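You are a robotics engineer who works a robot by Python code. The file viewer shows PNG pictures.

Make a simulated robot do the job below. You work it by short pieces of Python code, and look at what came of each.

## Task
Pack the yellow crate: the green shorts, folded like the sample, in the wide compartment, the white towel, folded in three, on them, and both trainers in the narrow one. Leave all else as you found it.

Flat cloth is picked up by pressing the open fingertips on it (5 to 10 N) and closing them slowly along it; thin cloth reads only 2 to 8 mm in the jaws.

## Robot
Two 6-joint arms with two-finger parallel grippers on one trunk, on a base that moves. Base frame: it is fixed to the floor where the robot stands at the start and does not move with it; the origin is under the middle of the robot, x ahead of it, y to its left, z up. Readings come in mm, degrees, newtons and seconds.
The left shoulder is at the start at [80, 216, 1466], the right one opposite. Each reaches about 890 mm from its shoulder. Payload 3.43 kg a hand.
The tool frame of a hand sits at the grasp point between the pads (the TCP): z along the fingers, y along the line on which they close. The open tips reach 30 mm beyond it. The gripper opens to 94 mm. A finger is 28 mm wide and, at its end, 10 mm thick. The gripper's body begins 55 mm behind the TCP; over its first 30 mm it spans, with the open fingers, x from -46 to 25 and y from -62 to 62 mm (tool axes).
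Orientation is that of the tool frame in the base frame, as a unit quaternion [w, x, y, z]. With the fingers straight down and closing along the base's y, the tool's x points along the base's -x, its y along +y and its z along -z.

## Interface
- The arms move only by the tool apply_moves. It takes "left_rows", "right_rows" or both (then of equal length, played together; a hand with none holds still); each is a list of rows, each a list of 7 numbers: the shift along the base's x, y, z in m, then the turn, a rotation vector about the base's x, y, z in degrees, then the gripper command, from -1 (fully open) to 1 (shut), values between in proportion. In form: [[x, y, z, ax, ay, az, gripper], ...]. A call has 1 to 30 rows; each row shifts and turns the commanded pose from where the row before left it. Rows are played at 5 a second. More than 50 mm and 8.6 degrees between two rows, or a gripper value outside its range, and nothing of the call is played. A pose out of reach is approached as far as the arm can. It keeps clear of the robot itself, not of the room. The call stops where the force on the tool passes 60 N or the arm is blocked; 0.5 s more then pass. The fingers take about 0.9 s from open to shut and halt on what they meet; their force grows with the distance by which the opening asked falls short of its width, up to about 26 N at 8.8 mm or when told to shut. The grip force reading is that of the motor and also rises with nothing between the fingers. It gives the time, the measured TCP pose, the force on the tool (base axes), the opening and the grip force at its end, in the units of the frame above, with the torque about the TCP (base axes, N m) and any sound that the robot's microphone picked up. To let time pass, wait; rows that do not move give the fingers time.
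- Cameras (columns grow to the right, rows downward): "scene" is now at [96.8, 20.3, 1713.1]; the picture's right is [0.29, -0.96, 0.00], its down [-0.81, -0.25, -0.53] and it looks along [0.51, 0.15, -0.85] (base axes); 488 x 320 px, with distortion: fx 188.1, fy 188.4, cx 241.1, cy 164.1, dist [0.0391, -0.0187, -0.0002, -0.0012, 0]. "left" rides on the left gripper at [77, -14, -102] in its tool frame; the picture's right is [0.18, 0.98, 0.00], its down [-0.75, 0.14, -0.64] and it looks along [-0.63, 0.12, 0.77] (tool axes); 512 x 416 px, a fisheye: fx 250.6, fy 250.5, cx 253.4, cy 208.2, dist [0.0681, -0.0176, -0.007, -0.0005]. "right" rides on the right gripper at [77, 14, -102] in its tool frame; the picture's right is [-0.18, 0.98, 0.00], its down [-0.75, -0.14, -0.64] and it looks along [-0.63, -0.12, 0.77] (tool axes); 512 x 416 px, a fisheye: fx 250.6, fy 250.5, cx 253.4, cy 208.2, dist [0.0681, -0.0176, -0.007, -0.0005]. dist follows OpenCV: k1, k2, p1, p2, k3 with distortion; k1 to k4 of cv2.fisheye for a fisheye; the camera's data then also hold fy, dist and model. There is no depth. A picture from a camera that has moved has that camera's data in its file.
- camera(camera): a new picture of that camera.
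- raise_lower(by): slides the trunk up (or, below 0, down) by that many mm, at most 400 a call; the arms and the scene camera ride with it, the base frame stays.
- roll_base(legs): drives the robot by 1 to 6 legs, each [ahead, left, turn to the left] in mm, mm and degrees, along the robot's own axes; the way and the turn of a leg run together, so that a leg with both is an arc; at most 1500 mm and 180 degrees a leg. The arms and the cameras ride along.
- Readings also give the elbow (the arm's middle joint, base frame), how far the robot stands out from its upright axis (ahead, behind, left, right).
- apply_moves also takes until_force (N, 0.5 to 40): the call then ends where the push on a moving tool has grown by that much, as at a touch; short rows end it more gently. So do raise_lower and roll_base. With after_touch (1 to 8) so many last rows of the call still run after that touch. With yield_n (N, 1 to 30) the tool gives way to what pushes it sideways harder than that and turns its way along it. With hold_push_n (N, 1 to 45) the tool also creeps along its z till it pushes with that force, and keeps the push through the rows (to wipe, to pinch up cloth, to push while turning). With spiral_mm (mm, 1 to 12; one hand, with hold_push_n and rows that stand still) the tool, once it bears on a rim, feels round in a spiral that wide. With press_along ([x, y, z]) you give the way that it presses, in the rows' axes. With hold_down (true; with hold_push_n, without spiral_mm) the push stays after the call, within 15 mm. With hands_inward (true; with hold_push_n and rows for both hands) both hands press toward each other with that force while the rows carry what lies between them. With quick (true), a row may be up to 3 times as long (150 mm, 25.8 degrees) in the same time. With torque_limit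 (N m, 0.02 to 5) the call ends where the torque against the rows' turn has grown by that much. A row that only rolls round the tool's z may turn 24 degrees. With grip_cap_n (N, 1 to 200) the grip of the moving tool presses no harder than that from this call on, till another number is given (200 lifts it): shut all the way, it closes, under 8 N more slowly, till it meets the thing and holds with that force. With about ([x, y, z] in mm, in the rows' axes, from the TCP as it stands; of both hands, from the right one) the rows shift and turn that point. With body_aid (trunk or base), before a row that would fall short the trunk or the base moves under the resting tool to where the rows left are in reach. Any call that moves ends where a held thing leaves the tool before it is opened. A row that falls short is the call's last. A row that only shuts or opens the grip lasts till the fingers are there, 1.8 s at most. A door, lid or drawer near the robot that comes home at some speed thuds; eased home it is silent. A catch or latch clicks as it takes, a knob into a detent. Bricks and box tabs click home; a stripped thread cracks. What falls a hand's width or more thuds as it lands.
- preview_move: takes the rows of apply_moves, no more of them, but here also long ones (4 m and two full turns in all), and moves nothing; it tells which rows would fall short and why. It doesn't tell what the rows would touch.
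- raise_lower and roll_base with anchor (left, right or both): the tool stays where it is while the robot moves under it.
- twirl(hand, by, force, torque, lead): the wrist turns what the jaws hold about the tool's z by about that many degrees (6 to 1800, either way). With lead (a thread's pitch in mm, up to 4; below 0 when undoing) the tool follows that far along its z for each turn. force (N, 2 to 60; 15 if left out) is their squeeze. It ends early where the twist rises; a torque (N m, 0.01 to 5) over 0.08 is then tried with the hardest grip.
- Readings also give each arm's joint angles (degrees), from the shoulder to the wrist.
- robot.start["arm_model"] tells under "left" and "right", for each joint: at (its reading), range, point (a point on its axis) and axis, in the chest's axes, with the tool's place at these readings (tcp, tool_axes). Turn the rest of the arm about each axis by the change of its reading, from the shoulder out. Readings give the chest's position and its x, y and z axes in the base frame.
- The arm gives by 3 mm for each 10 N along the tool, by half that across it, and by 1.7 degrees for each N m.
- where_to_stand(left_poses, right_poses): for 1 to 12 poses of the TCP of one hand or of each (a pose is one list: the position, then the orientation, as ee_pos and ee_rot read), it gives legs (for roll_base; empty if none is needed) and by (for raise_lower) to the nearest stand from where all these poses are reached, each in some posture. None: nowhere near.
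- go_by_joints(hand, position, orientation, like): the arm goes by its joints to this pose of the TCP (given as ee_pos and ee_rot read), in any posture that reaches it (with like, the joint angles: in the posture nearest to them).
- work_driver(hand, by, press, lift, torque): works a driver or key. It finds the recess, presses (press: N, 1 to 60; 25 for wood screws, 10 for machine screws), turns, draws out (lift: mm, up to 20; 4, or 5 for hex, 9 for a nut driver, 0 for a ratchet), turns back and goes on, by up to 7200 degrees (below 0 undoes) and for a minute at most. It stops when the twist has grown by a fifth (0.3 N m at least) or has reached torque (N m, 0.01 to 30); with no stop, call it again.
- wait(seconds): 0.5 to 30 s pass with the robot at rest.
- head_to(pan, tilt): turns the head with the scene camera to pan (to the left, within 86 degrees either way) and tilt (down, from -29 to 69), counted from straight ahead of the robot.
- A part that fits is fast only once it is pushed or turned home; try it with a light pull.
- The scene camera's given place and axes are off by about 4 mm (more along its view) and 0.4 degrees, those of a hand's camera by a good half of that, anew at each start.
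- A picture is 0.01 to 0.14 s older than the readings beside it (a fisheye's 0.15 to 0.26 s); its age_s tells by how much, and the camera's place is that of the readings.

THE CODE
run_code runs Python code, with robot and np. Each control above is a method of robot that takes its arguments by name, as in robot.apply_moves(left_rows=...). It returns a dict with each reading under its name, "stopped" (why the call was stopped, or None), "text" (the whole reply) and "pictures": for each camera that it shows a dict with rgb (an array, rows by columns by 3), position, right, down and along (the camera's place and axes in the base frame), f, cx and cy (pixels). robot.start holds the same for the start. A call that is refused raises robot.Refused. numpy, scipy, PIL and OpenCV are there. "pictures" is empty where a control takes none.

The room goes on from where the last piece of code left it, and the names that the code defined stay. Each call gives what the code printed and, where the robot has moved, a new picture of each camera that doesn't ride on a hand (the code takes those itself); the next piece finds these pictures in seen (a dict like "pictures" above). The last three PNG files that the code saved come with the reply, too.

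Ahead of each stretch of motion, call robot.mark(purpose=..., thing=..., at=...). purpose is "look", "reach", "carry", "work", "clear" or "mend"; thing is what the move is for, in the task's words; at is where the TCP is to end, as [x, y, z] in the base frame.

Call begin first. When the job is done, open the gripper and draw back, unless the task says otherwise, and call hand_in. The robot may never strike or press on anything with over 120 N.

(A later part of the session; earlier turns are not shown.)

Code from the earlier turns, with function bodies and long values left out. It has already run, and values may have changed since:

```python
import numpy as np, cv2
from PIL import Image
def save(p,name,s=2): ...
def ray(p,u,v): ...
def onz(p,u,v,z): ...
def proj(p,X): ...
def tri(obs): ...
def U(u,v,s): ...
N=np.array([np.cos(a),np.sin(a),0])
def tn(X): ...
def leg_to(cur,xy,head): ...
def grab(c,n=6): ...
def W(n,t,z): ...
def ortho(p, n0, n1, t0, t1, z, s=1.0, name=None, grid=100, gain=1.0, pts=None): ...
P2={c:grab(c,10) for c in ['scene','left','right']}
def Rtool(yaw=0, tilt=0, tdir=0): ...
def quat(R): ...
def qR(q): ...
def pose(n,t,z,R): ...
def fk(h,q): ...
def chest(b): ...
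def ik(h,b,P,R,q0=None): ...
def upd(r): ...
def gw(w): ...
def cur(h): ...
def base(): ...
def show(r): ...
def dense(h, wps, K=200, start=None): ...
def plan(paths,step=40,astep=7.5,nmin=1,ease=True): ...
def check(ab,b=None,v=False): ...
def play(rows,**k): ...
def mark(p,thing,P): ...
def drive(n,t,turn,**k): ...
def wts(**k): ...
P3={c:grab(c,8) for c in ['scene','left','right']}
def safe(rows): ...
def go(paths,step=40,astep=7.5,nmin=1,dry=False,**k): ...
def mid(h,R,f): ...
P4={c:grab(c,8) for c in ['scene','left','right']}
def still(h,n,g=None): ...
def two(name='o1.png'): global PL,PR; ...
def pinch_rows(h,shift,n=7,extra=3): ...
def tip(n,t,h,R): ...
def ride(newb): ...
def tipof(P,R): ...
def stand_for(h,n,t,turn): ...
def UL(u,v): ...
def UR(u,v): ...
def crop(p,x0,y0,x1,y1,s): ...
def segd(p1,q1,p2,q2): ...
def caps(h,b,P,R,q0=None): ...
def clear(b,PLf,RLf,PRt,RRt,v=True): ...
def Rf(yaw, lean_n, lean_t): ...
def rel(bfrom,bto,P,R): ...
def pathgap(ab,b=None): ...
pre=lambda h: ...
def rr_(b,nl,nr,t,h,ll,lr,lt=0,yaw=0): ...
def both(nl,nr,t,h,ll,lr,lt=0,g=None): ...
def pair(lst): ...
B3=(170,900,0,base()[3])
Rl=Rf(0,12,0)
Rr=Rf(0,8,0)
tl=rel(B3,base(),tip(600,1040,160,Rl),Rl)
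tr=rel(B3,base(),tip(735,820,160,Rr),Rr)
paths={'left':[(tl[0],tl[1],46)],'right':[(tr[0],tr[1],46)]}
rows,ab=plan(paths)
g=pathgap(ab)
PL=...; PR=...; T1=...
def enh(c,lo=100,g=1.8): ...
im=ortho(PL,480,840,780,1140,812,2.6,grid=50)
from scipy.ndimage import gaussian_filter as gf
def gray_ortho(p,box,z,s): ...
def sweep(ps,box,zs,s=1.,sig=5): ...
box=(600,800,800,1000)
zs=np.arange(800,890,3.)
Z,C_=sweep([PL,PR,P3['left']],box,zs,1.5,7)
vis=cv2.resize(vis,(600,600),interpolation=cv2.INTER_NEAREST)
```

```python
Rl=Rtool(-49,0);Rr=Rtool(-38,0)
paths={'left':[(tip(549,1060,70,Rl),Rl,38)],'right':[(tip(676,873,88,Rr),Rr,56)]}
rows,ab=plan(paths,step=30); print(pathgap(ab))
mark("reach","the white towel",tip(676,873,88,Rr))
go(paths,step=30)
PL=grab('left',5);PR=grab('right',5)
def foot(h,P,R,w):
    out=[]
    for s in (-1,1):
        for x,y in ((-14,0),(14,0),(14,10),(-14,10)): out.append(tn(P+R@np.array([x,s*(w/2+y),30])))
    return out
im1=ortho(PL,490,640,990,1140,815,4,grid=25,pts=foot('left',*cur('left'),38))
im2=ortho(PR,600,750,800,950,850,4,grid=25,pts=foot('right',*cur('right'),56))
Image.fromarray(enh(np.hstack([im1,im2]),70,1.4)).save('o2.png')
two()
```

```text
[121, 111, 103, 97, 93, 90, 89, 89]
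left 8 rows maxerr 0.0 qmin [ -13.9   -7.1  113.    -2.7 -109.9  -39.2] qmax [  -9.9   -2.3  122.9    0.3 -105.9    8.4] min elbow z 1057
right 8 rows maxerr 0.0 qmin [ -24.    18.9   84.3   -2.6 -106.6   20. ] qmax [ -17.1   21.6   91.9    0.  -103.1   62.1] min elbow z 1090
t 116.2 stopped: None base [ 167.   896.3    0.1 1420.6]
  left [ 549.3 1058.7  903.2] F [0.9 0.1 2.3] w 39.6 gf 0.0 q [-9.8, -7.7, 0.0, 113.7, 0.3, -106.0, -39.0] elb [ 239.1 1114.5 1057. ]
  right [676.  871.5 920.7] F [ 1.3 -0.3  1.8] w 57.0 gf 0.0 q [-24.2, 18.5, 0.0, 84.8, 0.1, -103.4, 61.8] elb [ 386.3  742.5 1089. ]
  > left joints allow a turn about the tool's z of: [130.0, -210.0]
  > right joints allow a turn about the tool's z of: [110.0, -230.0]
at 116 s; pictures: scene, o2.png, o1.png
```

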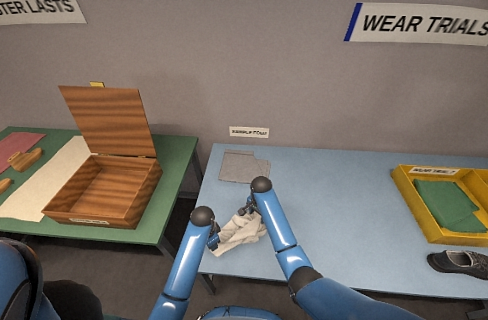

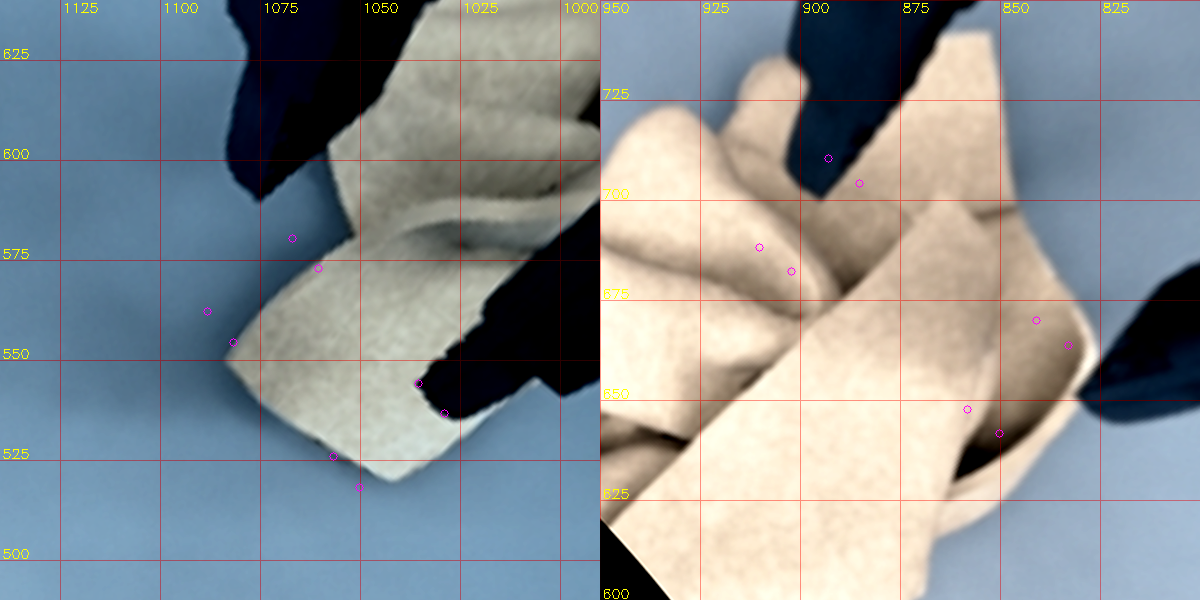

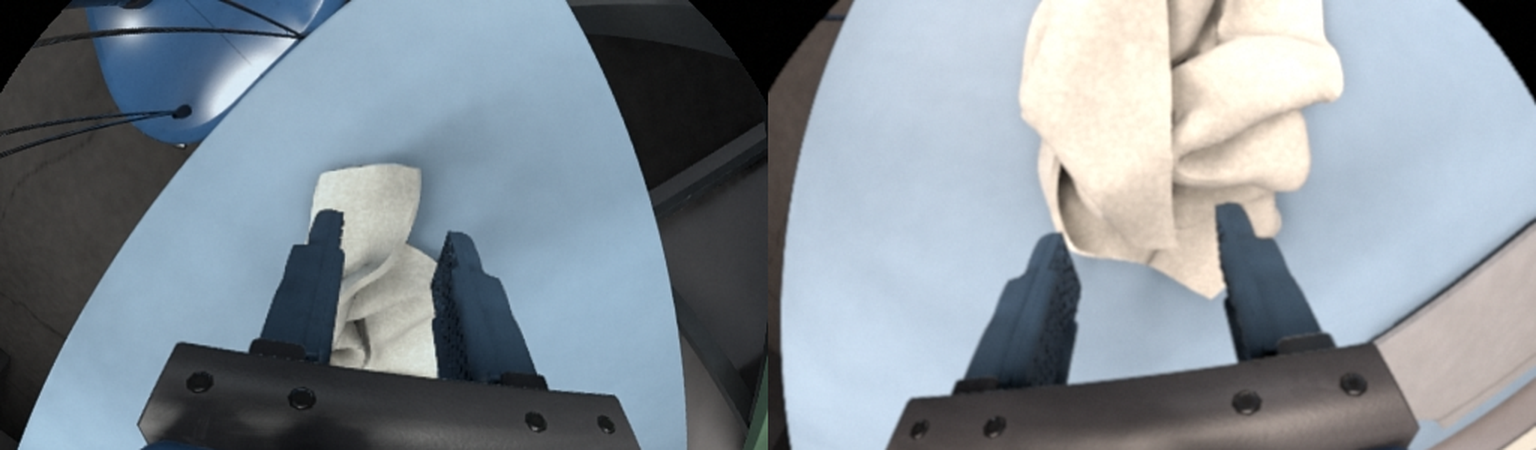

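```python
X,e=tri([(PR,*UR(1176,247)),(T1[1],*U(610,97,2)),(P4['left'],320+285/7,170+315/7)]); print(tn(X),e)
mark("reach","the white towel",tip(678,866,33,Rr))
go({'left':[(tip(550,1060,30,Rl),Rl,38),(tip(550,1060,4,Rl),Rl,38)],'right':[(tip(678,866,62,Rr),Rr,60),(tip(678,866,34,Rr),Rr,60)]},step=20)
r=play({'left_rows':still('left',5)},hold_push_n=6)
two()
```

```text
[696.6 868.6 861.6] [0.5, 0.5, 0.3]
left 5 rows maxerr 0.0 qmin [  -9.8   -7.7  101.6   -0.  -104.2  -39.3] qmax [ -9.8  -7.3 111.5   0.3 -94.  -39.3] min elbow z 1057
right 5 rows maxerr 0.0 qmin [ -23.6   18.4   75.2    0.  -102.4   61.3] qmax [-23.2  18.7  83.7   0.1 -93.7  61.6] min elbow z 1089
t 118.3 stopped: None base [ 167.   896.4    0.1 1420.6]
  left [ 549.9 1059.8  837.4] F [1.4 0.8 2. ] w 37.5 gf 0.1 q [-9.8, -8.2, 0.0, 102.3, -0.1, -94.2, -39.0] elb [ 235.6 1115.4 1057. ]
  right [678.2 866.2 867.1] F [-0.9  0.6  1.9] w 60.0 gf 0.0 q [-23.5, 18.2, 0.0, 75.6, 0.1, -93.9, 61.6] elb [ 384.6  739.7 1088. ]
  > left joints allow a turn about the tool's z of: [130.0, -210.0]
  > right joints allow a turn about the tool's z of: [110.0, -230.0]
t 119.5 stopped: None base [ 167.   896.4    0.1 1420.7]
  left [ 550.1 1059.7  835.4] F [1.1 0.8 5.3] w 37.5 gf 0.0 q [-9.8, -8.1, 0.0, 101.8, 0.0, -93.8, -39.1] elb [ 236.3 1114.7 1057. ]
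  right [677.9 866.2 867.1] F [-0.9  0.6  1.8] w 60.0 gf 0.0 q [-23.5, 18.2, 0.0, 75.6, 0.1, -93.9, 61.6] elb [ 384.6  739.7 1088. ]
  > left_mean force: [0.29, 1.42, 3.58]
  > right_mean force: [-1.05, -0.33, 1.84]
  > left joints allow a turn about the tool's z of: [130.0, -210.0]
at 120 s; pictures: scene, o1.png
```

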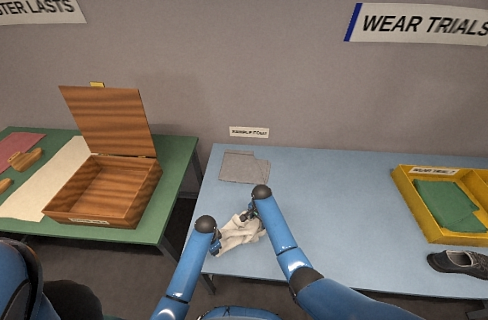

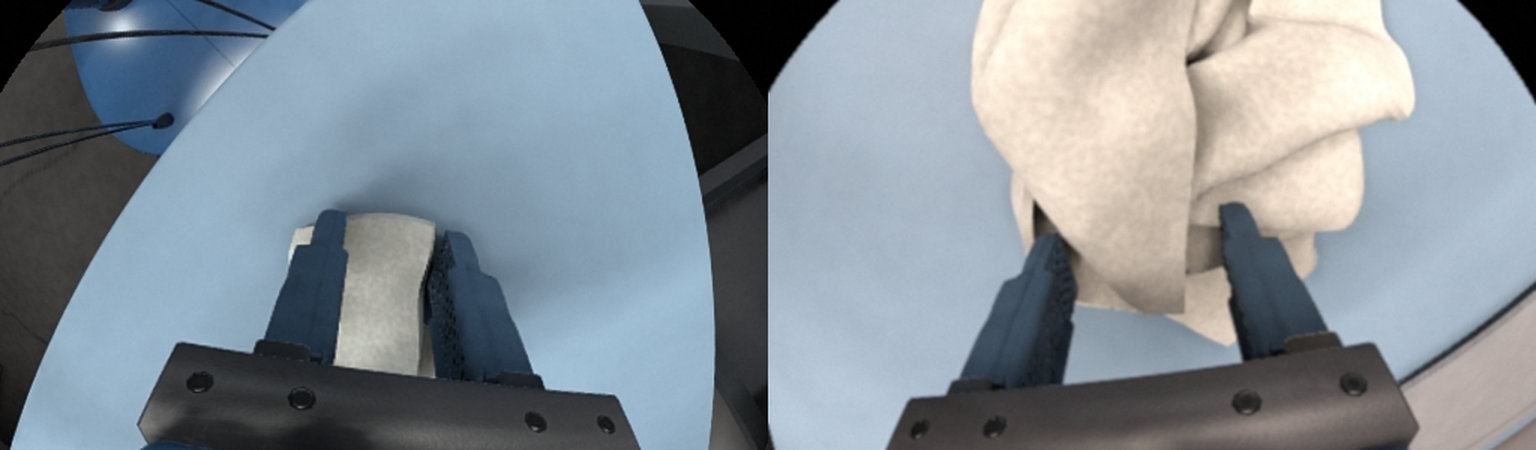

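```python
mark("work","the white towel",tip(678,866,38,Rr))
play({'left_rows':pinch_rows('left',-Rl[:,1]*10,6,4),'right_rows':pinch_rows('right',np.array([0,0,4.]),6,4)})
two('o2.png')
Rl=Rtool(-65,12);Rr=Rtool(-55,12)
mark("work","the white towel",tip(660,820,170,Rr))
go({'left':[(tip(555,1045,50,mid('left',Rl,.3)),mid('left',Rl,.3)),(tip(600,1040,160,Rl),Rl)],'right':[(tip(675,858,85,mid('right',Rr,.3)),mid('right',Rr,.3)),(tip(660,820,170,Rr),Rr)]},step=30)
two()
save(grab('scene',3),'scene.png',3)
```

```text
t 121.8 stopped: None base [ 167.   896.4    0.1 1420.6]
  left [ 542.6 1053.6  835.9] F [2.1 0.5 4.8] w 8.4 gf 3.9 q [-11.2, -9.2, 0.0, 102.9, -0.1, -93.8, -37.6] elb [ 229.3 1116.6 1057. ]
  right [678.4 866.1 871.2] F [-0.3  0.2  1. ] w 7.8 gf 22.5 q [-23.5, 18.1, 0.0, 76.4, 0.1, -94.5, 61.6] elb [ 384.6  739.7 1088. ]
  > left_mean force: [0.95, 1.89, 4.73]
  > right_mean force: [-0.53, -0.03, 0.96]
  > left joints allow a turn about the tool's z of: [130.0, -210.0]
  > right joints allow a turn about the tool's z of: [110.0, -230.0]
left 7 rows maxerr 0.0 qmin [ -13.8   -8.6  105.    -2.9 -110.   -53. ] qmax [-12.1  -2.1 123.8  -0.4 -95.4 -38.6] min elbow z 1057
right 7 rows maxerr 0.0 qmin [ -23.     9.9   80.3   -4.5 -109.9   63. ] qmax [-20.8  17.3 111.2  -0.2 -96.5  74. ] min elbow z 1070
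t 123.7 stopped: None base [ 167.   896.4    0.1 1420.6]
  left [ 592.8 1039.9  990.6] F [ 1.  -0.4  0.7] w 2.7 gf 20.0 q [-13.4, -3.0, 0.0, 124.5, -3.0, -109.8, -52.6] elb [ 268.4 1108.  1057. ]
  right [ 654.1  820.2 1002.1] F [1.  1.1 0.3] w 7.5 gf 22.0 q [-21.4, 9.8, 0.0, 111.4, -4.9, -110.1, 74.0] elb [ 340.3  716.1 1070. ]
  > left joints allow a turn about the tool's z of: [120.0, -220.0]
  > right joints allow a turn about the tool's z of: [90.0, -240.0]
at 125 s; pictures: scene, o2.png, o1.png, scene.png
```

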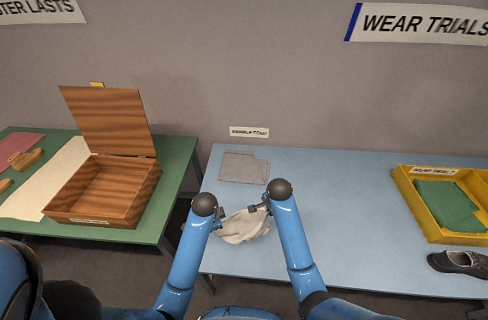

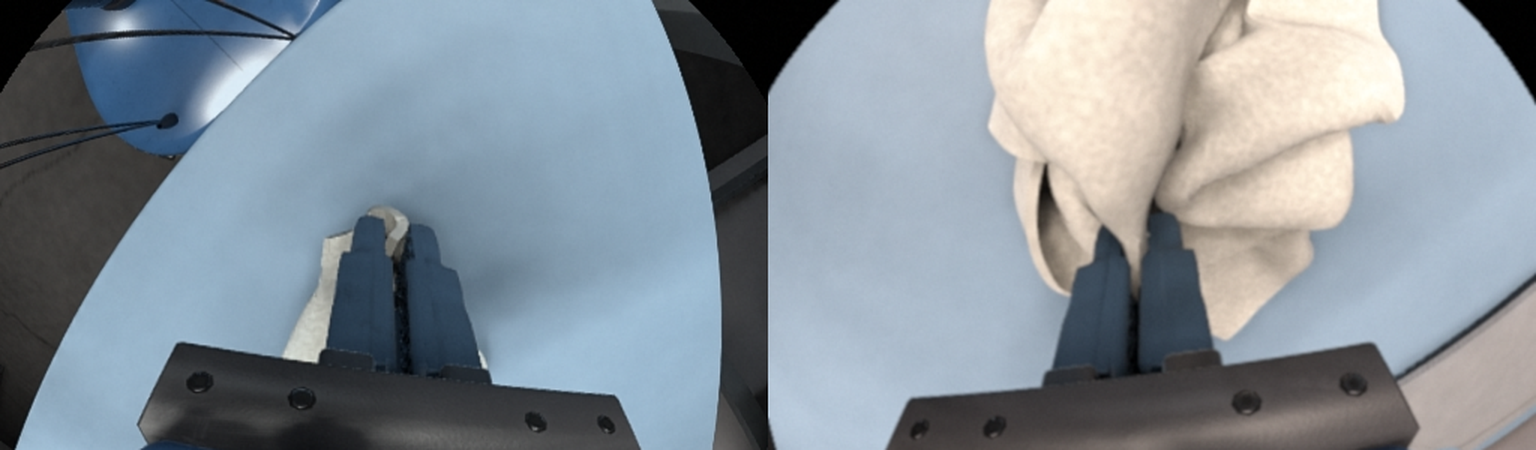

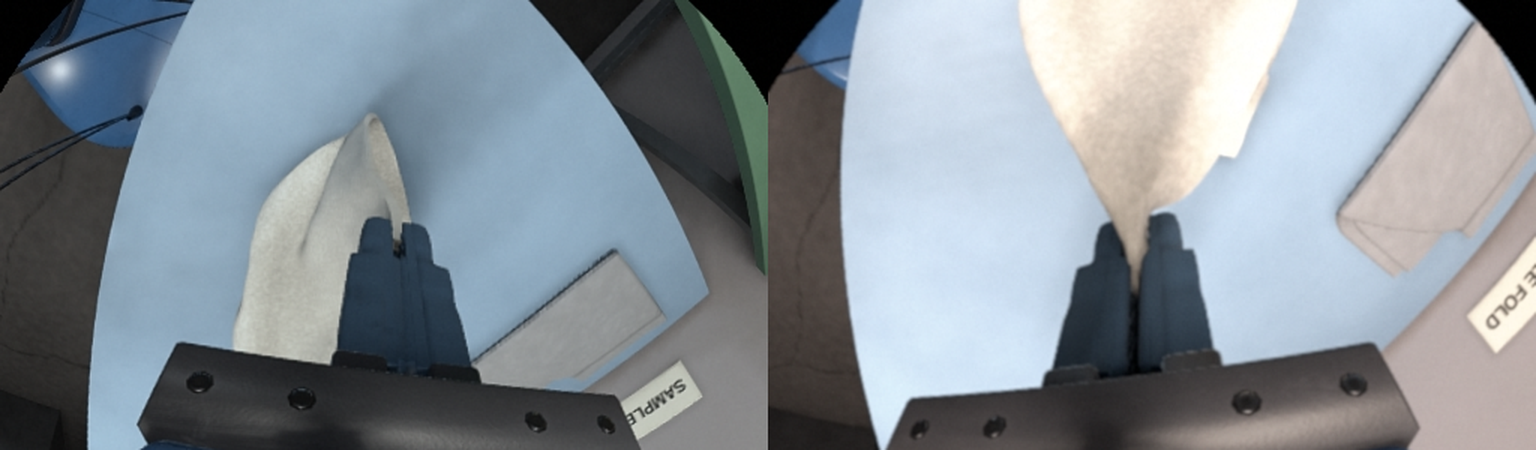

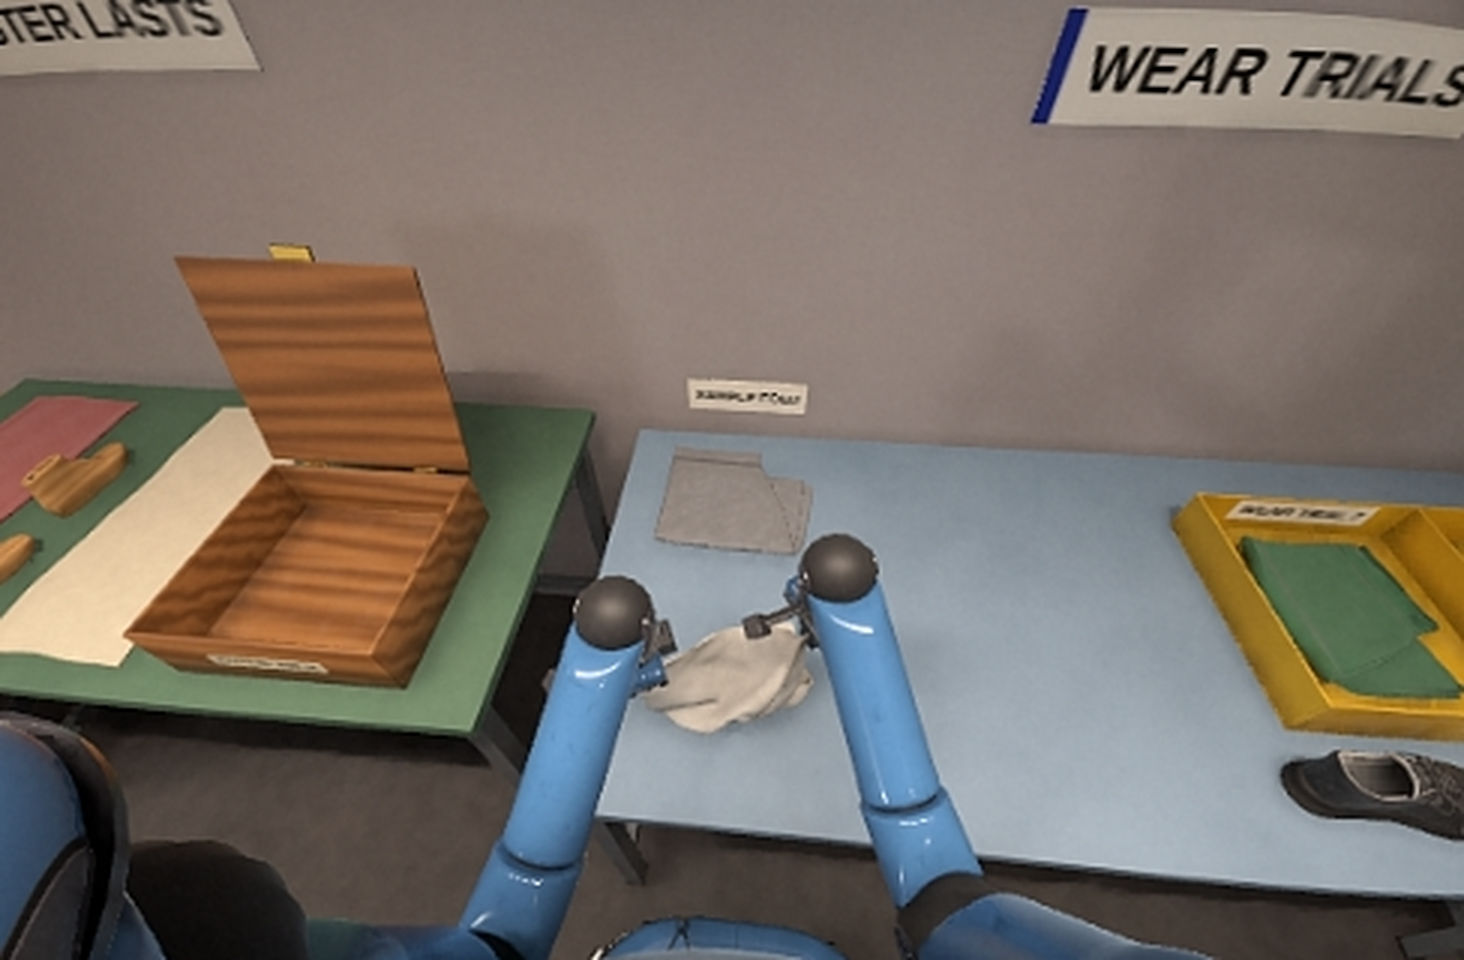

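```python
def tw(n,tc,h,tilt,sp,g=None,yaw=-90):
    R=Rtool(yaw,tilt); return (tip(n,tc+sp/2,h,R),R,g),(tip(n,tc-sp/2,h,R),R,g)
mark("work","the white towel",tip(760,775,560,Rtool(-90,70)))
go(pair([tw(690,915,340,45,240,yaw=-80),tw(760,900,560,70,250)]),step=36)
PS=grab('scene',1); save(PS,'scene.png',3)
two()
```

```text
left 13 rows maxerr 0.0 qmin [ -16.7   -1.8  125.8  -15.9 -109.3  -87.7] qmax [ -13.9   32.2  141.1   -4.2 -102.3  -54.4] min elbow z 1057
right 13 rows maxerr 0.0 qmin [ -22.2    7.1  114.6  -17.2 -109.5   75.8] qmax [ -17.8   32.3  142.    -5.3 -102.2   92.6] min elbow z 1066
t 127.9 stopped: None base [ 167.   896.4    0.1 1420.6]
  left [ 732.3 1025.5 1373.5] F [ 2.1  0.9 -2.9] w 2.7 gf 20.4 q [-16.5, 32.0, 0.0, 140.5, -16.1, -102.6, -87.8] elb [ 463.8 1047.9 1133. ]
  right [ 732.2  775.2 1374.5] F [-0.7  3.1  2.5] w 7.2 gf 21.2 q [-18.1, 32.2, 0.0, 139.9, -17.0, -102.0, 92.5] elb [ 462.7  750.2 1134. ]
  > left joints allow a turn about the tool's z of: [80.0, -260.0]
  > right joints allow a turn about the tool's z of: [80.0, -260.0]
at 132 s; pictures: scene, scene.png, o1.png
```

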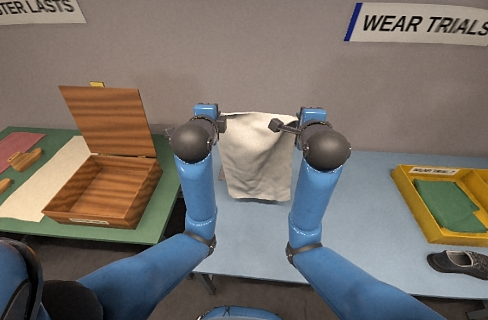

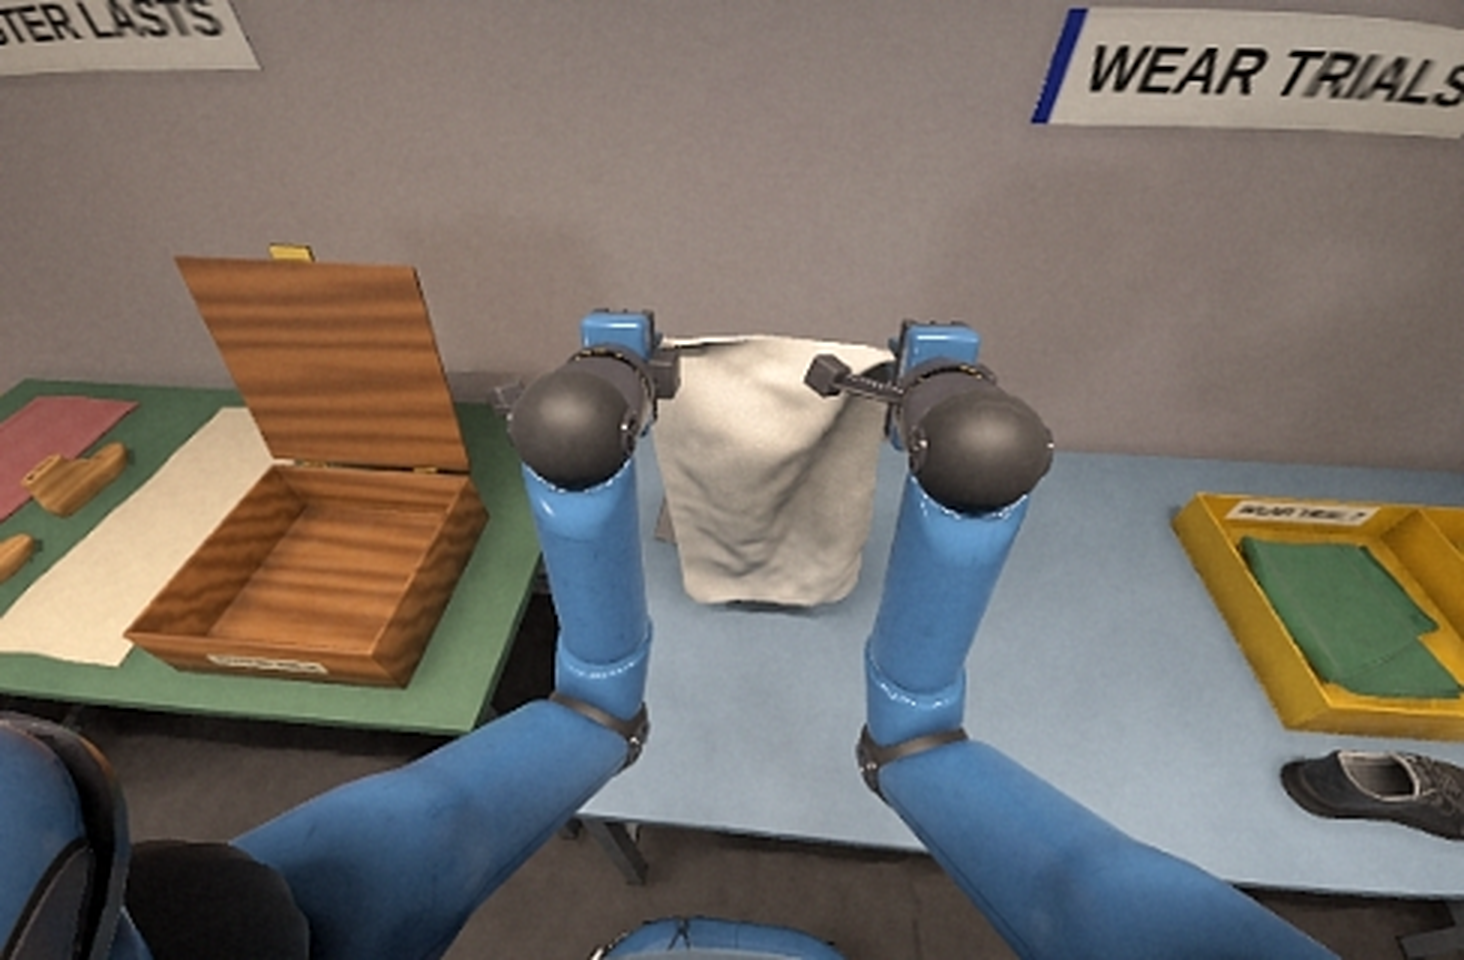

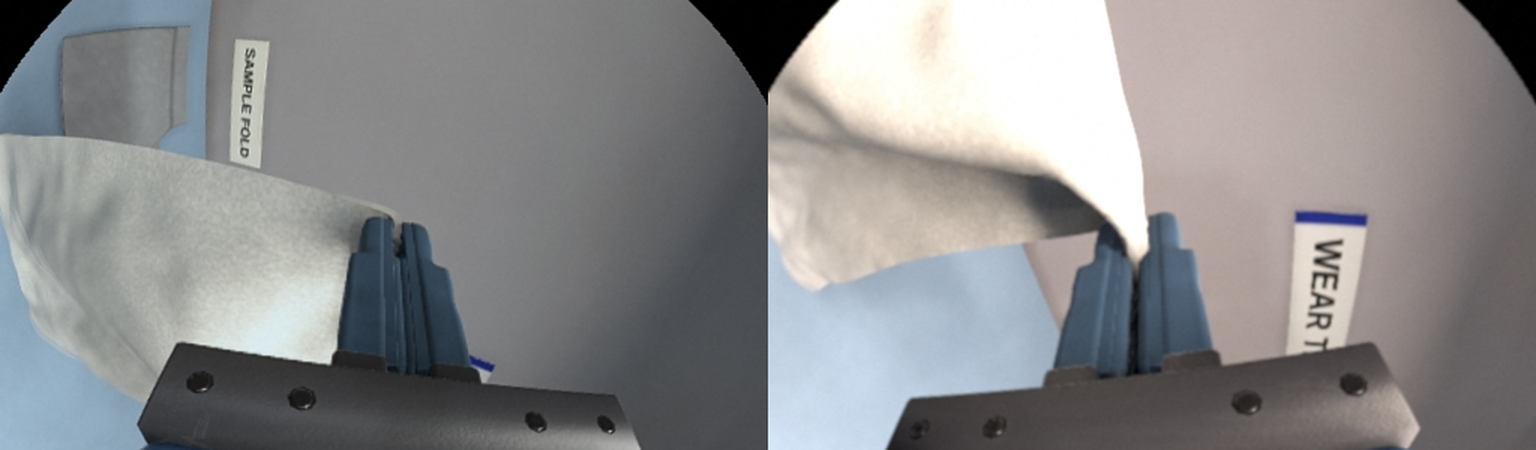

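```python
PS=grab('scene',4)
def onn(p,u,v,n):
    o,d=ray(p,u,v); return tn(o+d*(n-o@N)/(d@N))
for n in (750,775,800):
    print(n,[onn(PS,*U(u,v,3),n) for u,v in ((693,601),(845,598),(770,604),(662,480),(876,480))])
print(tn(onz(PS,*U(770,610,3),803)))
print(tri([(PS,*U(845,598,3)),(PR,*UR(815,290))]), tn(tri([(PS,*U(845,598,3)),(PR,*UR(815,290))])[0]))
Image.fromarray(np.hstack([crop(PS,205,100,310,215,7),crop(PL,0,70,140,300,4)[:805]])).save('a.png')
```

```text
750 [array([750. , 994.4, 896.7]), array([750. , 760.8, 938.5]), array([750. , 872.2, 905. ]), array([ 750. , 1021.5, 1174.6]), array([ 750. ,  765.3, 1197.8])]
775 [array([775. , 999.2, 855.1]), array([775. , 753.2, 899.1]), array([775. , 870.6, 863.8]), array([ 775. , 1027.7, 1147.7]), array([ 775. ,  758. , 1172.1])]
800 [array([ 800. , 1004.1,  813.4]), array([800. , 745.6, 859.6]), array([800. , 868.9, 822.6]), array([ 800. , 1034. , 1120.8]), array([ 800. ,  750.6, 1146.4])]
[799.8 867.7 803. ]
(array([ -68.7, 1060.7,  931.5]), [15.5, 15.5]) [759.4 743.8 931.5]
at 132 s; pictures: a.png
```

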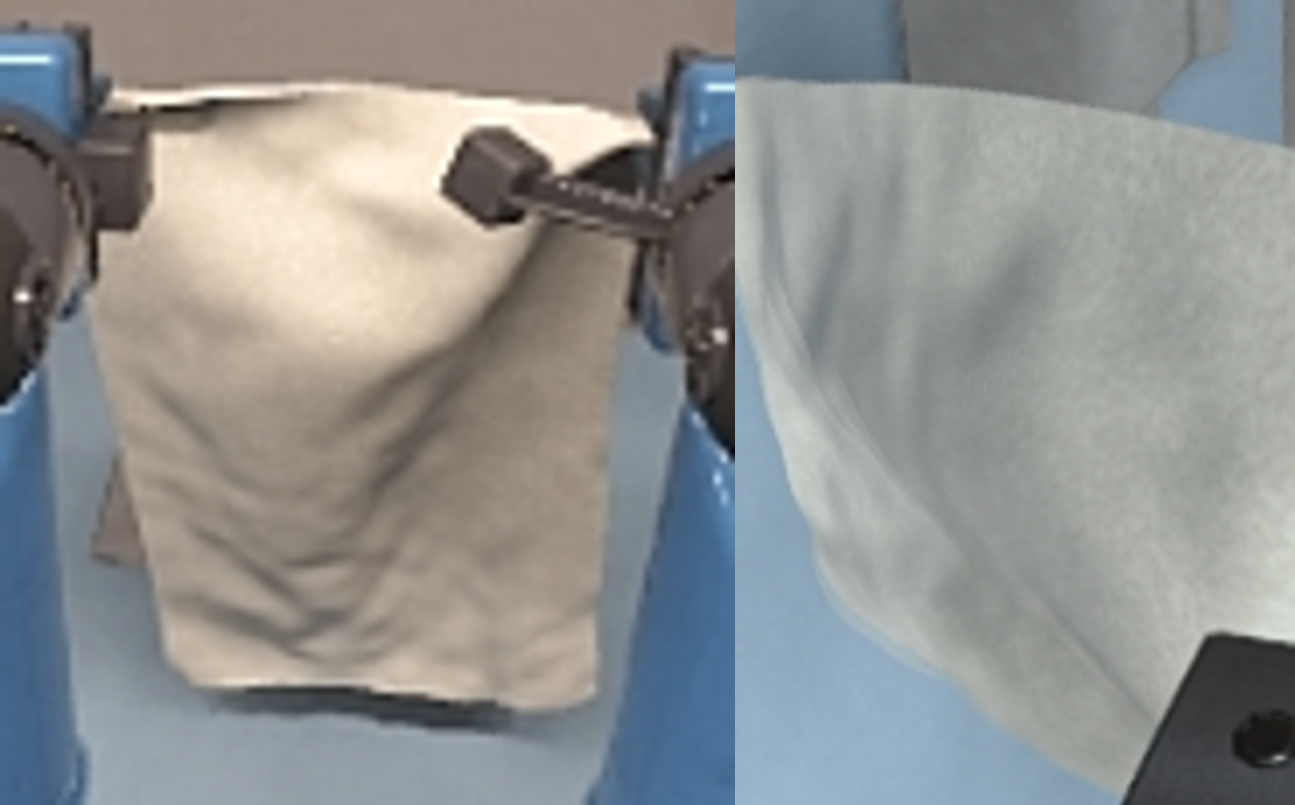

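```python
mark("carry","the white towel",tip(720,300,560,Rtool(-90,70)))
drive(125,430,0)
tc=(tipof(*cur('left'))[1]+tipof(*cur('right'))[1])/2; print(tc)
mark("work","the white towel",tip(560,tc-127,205,Rtool(-90,42)))
go(pair([tw(900,tc,545,70,254),tw(872,tc,480,68,254),tw(720,tc,345,58,254),tw(560,tc,205,42,254)]),step=28)
PS=grab('scene',4); save(PS,'scene.png',3)
ortho(PS,430,1000,150,720,806,1.6,'o2.png',grid=50)
two()
```

```text
t 135.3 stopped: None base [ 125.8  432.4   -0.2 1420.6]
  left [ 688.3  556.3 1373.3] F [ 1.9  1.3 -2.6] w 2.7 gf 20.3 q [-16.6, 32.0, 0.0, 140.5, -16.2, -102.6, -87.8] elb [ 420.2  580.4 1133. ]
  right [ 687.3  306.  1373.5] F [0.1 2.5 1.3] w 7.2 gf 21.2 q [-18.1, 32.0, 0.0, 140.1, -17.0, -102.0, 92.5] elb [ 416.9  282.1 1133. ]
431.14616922815776
left 25 rows maxerr 0.0 qmin [-24.3 -18.8 103.3 -16.4 -98.7 -86.9] qmax [-10.5  43.6 136.9 -10.3 -75.3 -68.1] min elbow z 1057
right 25 rows maxerr 0.0 qmin [-24.1 -18.7 103.  -16.  -98.2  93.2] qmax [-10.7  43.6 136.8 -10.1 -75.1 111.3] min elbow z 1057
t 141.9 stopped: None base [ 125.8  432.5   -0.2 1420.6]
  left [ 539.3  559.8 1030.2] F [ 0.8 -0.6 -1.4] w 2.7 gf 20.6 q [-23.4, -19.3, 0.0, 137.3, -15.8, -78.7, -68.6] elb [ 129.1  679.5 1067. ]
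  right [ 539.4  305.4 1030. ] F [0.  1.3 2.9] w 6.9 gf 20.6 q [-25.2, -18.5, 0.0, 136.6, -16.9, -79.4, 112.0] elb [ 132.   180.8 1065. ]
  > left joints allow a turn about the tool's z of: [100.0, -240.0]
  > right joints allow a turn about the tool's z of: [60.0, -280.0]
at 142 s; pictures: scene, scene.png, o2.png, o1.png
```

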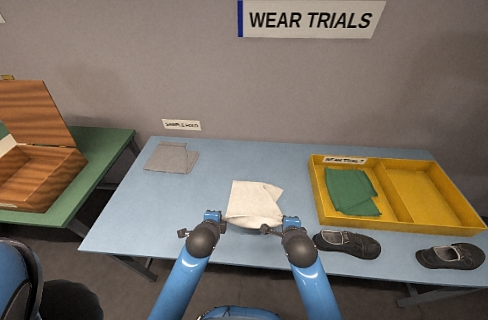

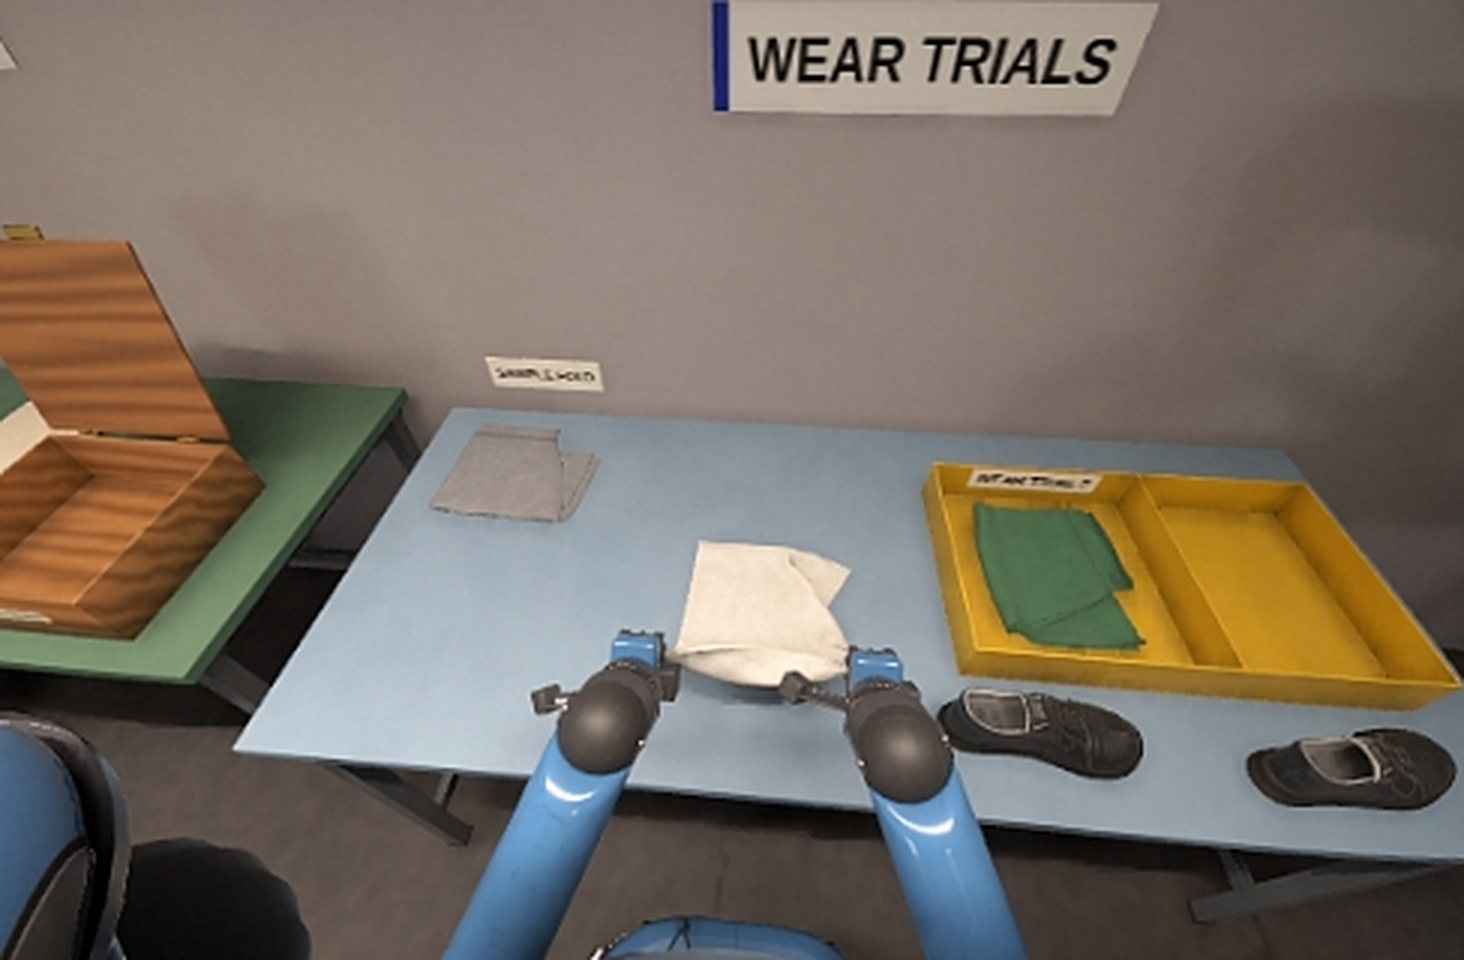

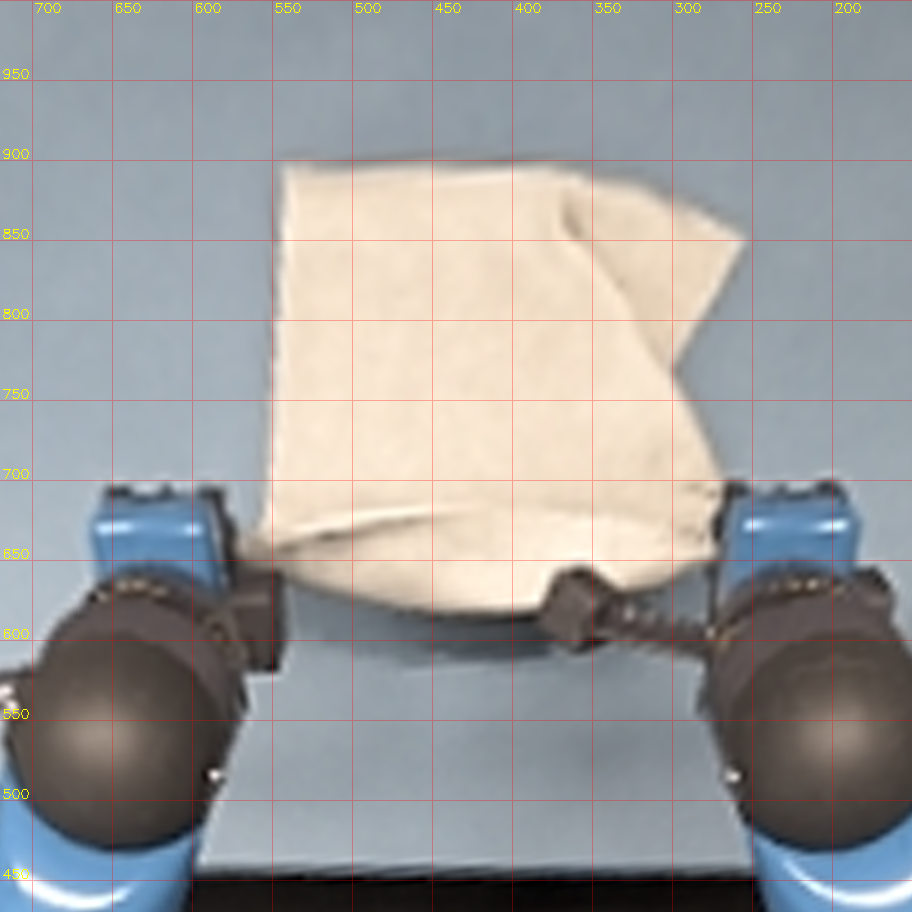

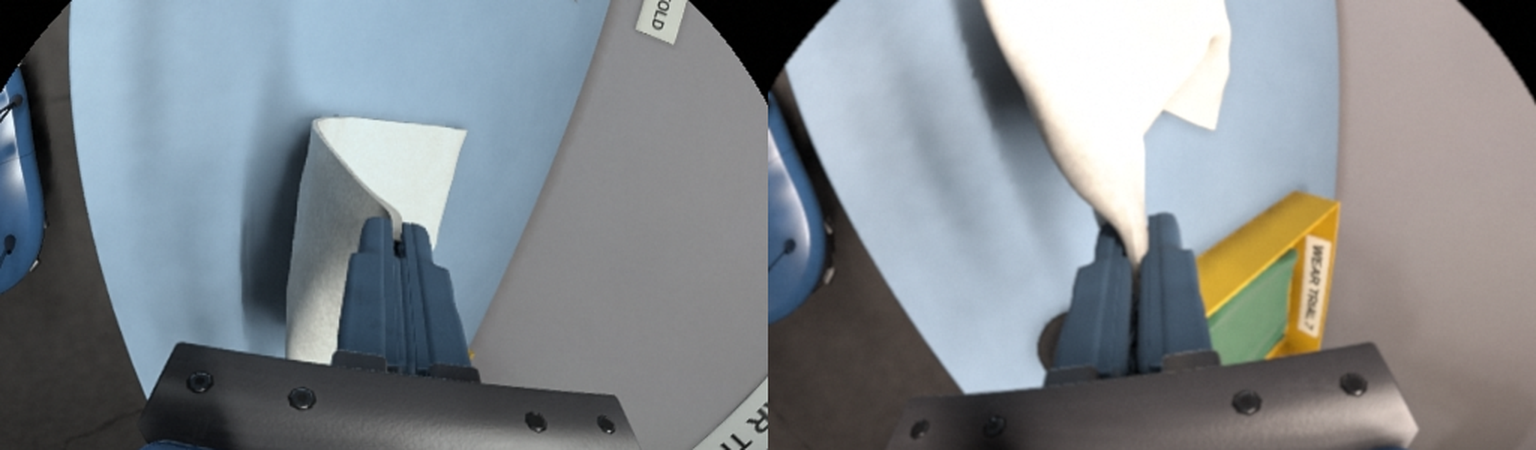

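```python
print('far left',tn(onz(PL,*UL(466,130),805)),'far right',tn(onz(PR,*UR(1215,130),806)))
mark("work","the white towel",tip(688,tc-127,16,Rtool(-90,-14)))
go(pair([tw(535,tc,160,28,255),tw(590,tc,122,12,255),tw(655,tc,68,-5,255),tw(688,tc,17,-14,255)]),step=22,astep=6)
PS=grab('scene',4)
ortho(PS,430,1000,150,720,806,1.6,'o2.png',grid=50)
two()
```

```text
far left [904.8 547.9 805. ] far right [845.9 263.5 806. ]
left 14 rows maxerr 0.0 qmin [ -24.   -19.2   42.3  -14.9 -104.8  -80.8] qmax [ -9.2  35.9 136.5   2.3 -81.2 -68.2] min elbow z 1057
right 14 rows maxerr 0.0 qmin [ -24.4  -19.    41.7  -15.3 -104.7   99. ] qmax [ -9.4  36.2 136.3   2.2 -81.4 111.6] min elbow z 1057
t 145.6 stopped: None base [ 125.7  432.6   -0.2 1420.6]
  left [695.4 558.5 849.7] F [-0.6  0.5  2.1] w 2.7 gf 20.6 q [-8.9, 35.7, 0.0, 42.9, 2.2, -92.3, -81.2] elb [ 444.9  606.9 1148. ]
  right [695.2 303.8 850.2] F [ 0.5 -0.3  0.5] w 6.0 gf 18.6 q [-9.6, 36.8, 0.0, 40.8, 2.4, -91.8, 99.2] elb [ 448.2  254.9 1153. ]
  > left joints allow a turn about the tool's z of: [90.0, -250.0]
  > right joints allow a turn about the tool's z of: [70.0, -270.0]
at 146 s; pictures: scene, o2.png, o1.png
```

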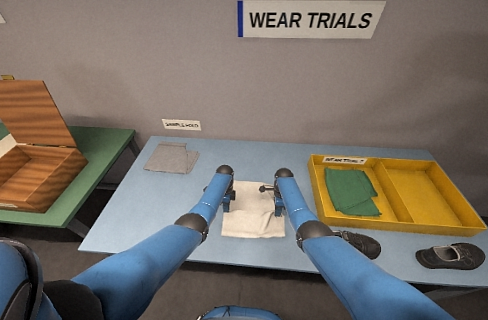

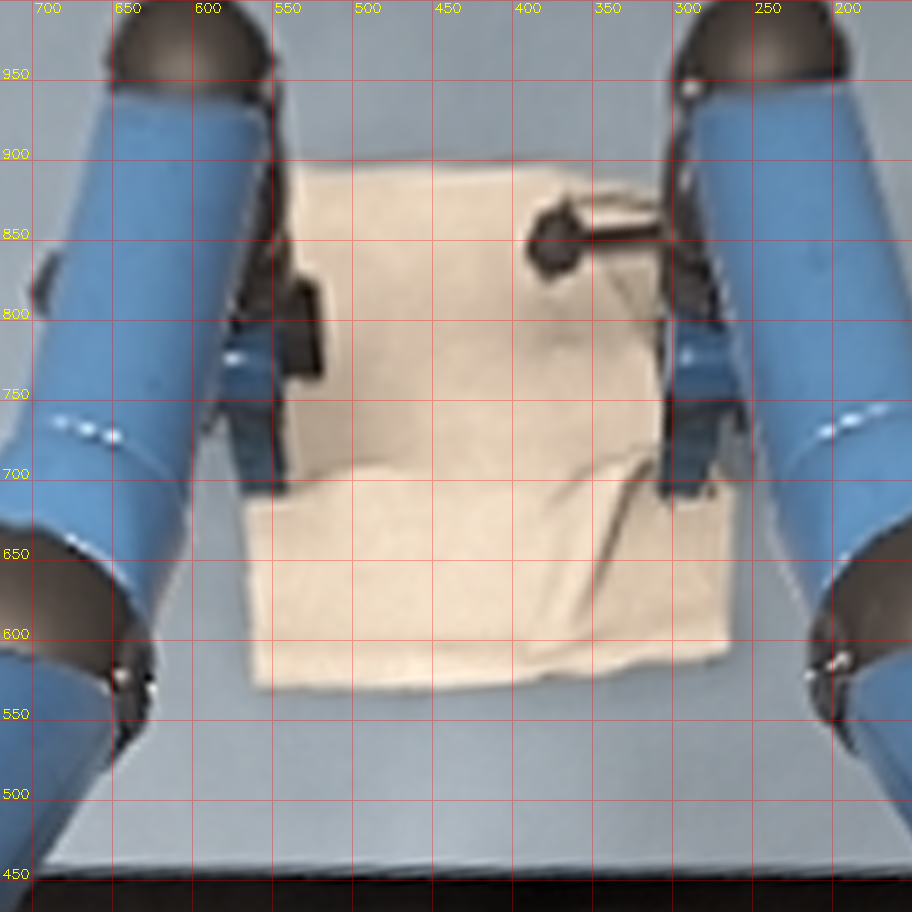

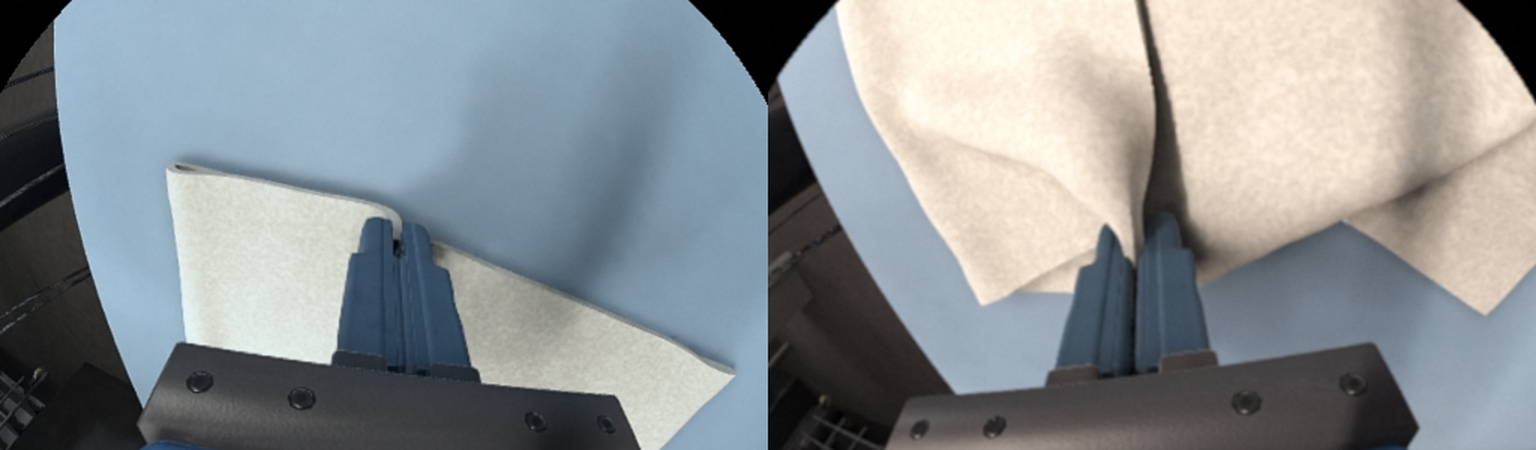

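```python
R=Rtool(-90,-14); R2=Rtool(-90,-6); R3=Rtool(-90,6)
mark("clear","the white towel",tip(745,285,100,R3))
go({'left':[(tip(700,558,16,R),R)],'right':[(tip(692,298,16,R),R)]},nmin=2)
play({'left_rows':still('left',3,gw(30)),'right_rows':still('right',3,gw(40))})
two('o3.png')
go({'left':[(tip(722,558,30,R2),R2,36),(tip(745,540,105,R3),R3,40)],'right':[(tip(722,292,30,R2),R2,40),(tip(745,285,105,R3),R3,40)]},step=25)
PS=grab('scene',4)
ortho(PS,430,1000,150,720,806,1.6,'o2.png',grid=50)
two()
```

```text
left 2 rows maxerr 0.0 qmin [ -9.1  37.8  34.3   2.2 -90.4 -81.1] qmax [ -9.1  40.1  38.8   2.3 -88.3 -81. ] min elbow z 1157
right 2 rows maxerr 0.0 qmin [ -9.   36.9  39.5   2.1 -91.4  98.3] qmax [ -8.7  37.3  40.6   2.2 -90.7  98.6] min elbow z 1153
t 146.4 stopped: None base [ 125.8  432.5   -0.2 1420.6]
  left [707.8 557.5 847.7] F [ 0.5 -0.5  2.1] w 2.7 gf 20.4 q [-9.0, 39.9, 0.0, 34.8, 1.8, -88.6, -81.2] elb [ 464.5  604.  1167. ]
  right [700.1 297.6 846.7] F [0.7 0.4 0.9] w 6.0 gf 18.3 q [-9.0, 37.5, 0.0, 39.2, 2.2, -90.3, 98.5] elb [ 451.5  252.5 1156. ]
  > left joints allow a turn about the tool's z of: [90.0, -250.0]
  > right joints allow a turn about the tool's z of: [70.0, -270.0]
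t 148.0 stopped: None base [ 125.8  432.5   -0.2 1420.6]
  left [707.7 557.9 847.6] F [ 0.7 -0.2  1.7] w 29.7 gf 0.0 q [-8.9, 39.9, 0.0, 34.7, 1.8, -88.5, -81.2] elb [ 464.5  604.  1167. ]
  right [699.4 297.9 847.3] F [ 0.5 -0.3  0.6] w 40.2 gf 0.0 q [-9.0, 37.3, 0.0, 39.6, 2.2, -90.5, 98.5] elb [ 450.8  251.9 1155. ]
  > left_mean force: [0.63, 0.37, 1.75]
  > right_mean force: [0.56, 0.32, 0.63]
  > left joints allow a turn about the tool's z of: [90.0, -250.0]
  > right joints allow a turn about the tool's z of: [70.0, -270.0]
left 6 rows maxerr 0.0 qmin [-11.6  28.7  39.1  -1.2 -94.6 -80.9] qmax [ -9.2  38.3  71.7   1.5 -88.2 -78.3] min elbow z 1121
right 6 rows maxerr 0.0 qmin [ -8.4  27.7  42.   -0.8 -95.1  97.4] qmax [ -7.7  36.7  73.3   1.6 -88.8  98.1] min elbow z 1117
t 149.7 stopped: None base [ 125.7  432.6   -0.2 1420.6]
  left [741.4 540.1 937.9] F [0.  0.1 0.4] w 39.6 gf 0.1 q [-11.2, 28.5, 0.0, 72.1, -0.8, -94.8, -78.3] elb [ 407.9  605.4 1120. ]
  right [742.1 285.4 938.4] F [ 0.9 -0.4  0.8] w 40.2 gf 0.0 q [-8.2, 28.1, 0.0, 72.9, -0.9, -95.3, 97.8] elb [ 405.4  241.8 1118. ]
  > left joints allow a turn about the tool's z of: [90.0, -250.0]
  > right joints allow a turn about the tool's z of: [70.0, -270.0]
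at 150 s; pictures: scene, o3.png, o2.png, o1.png
```

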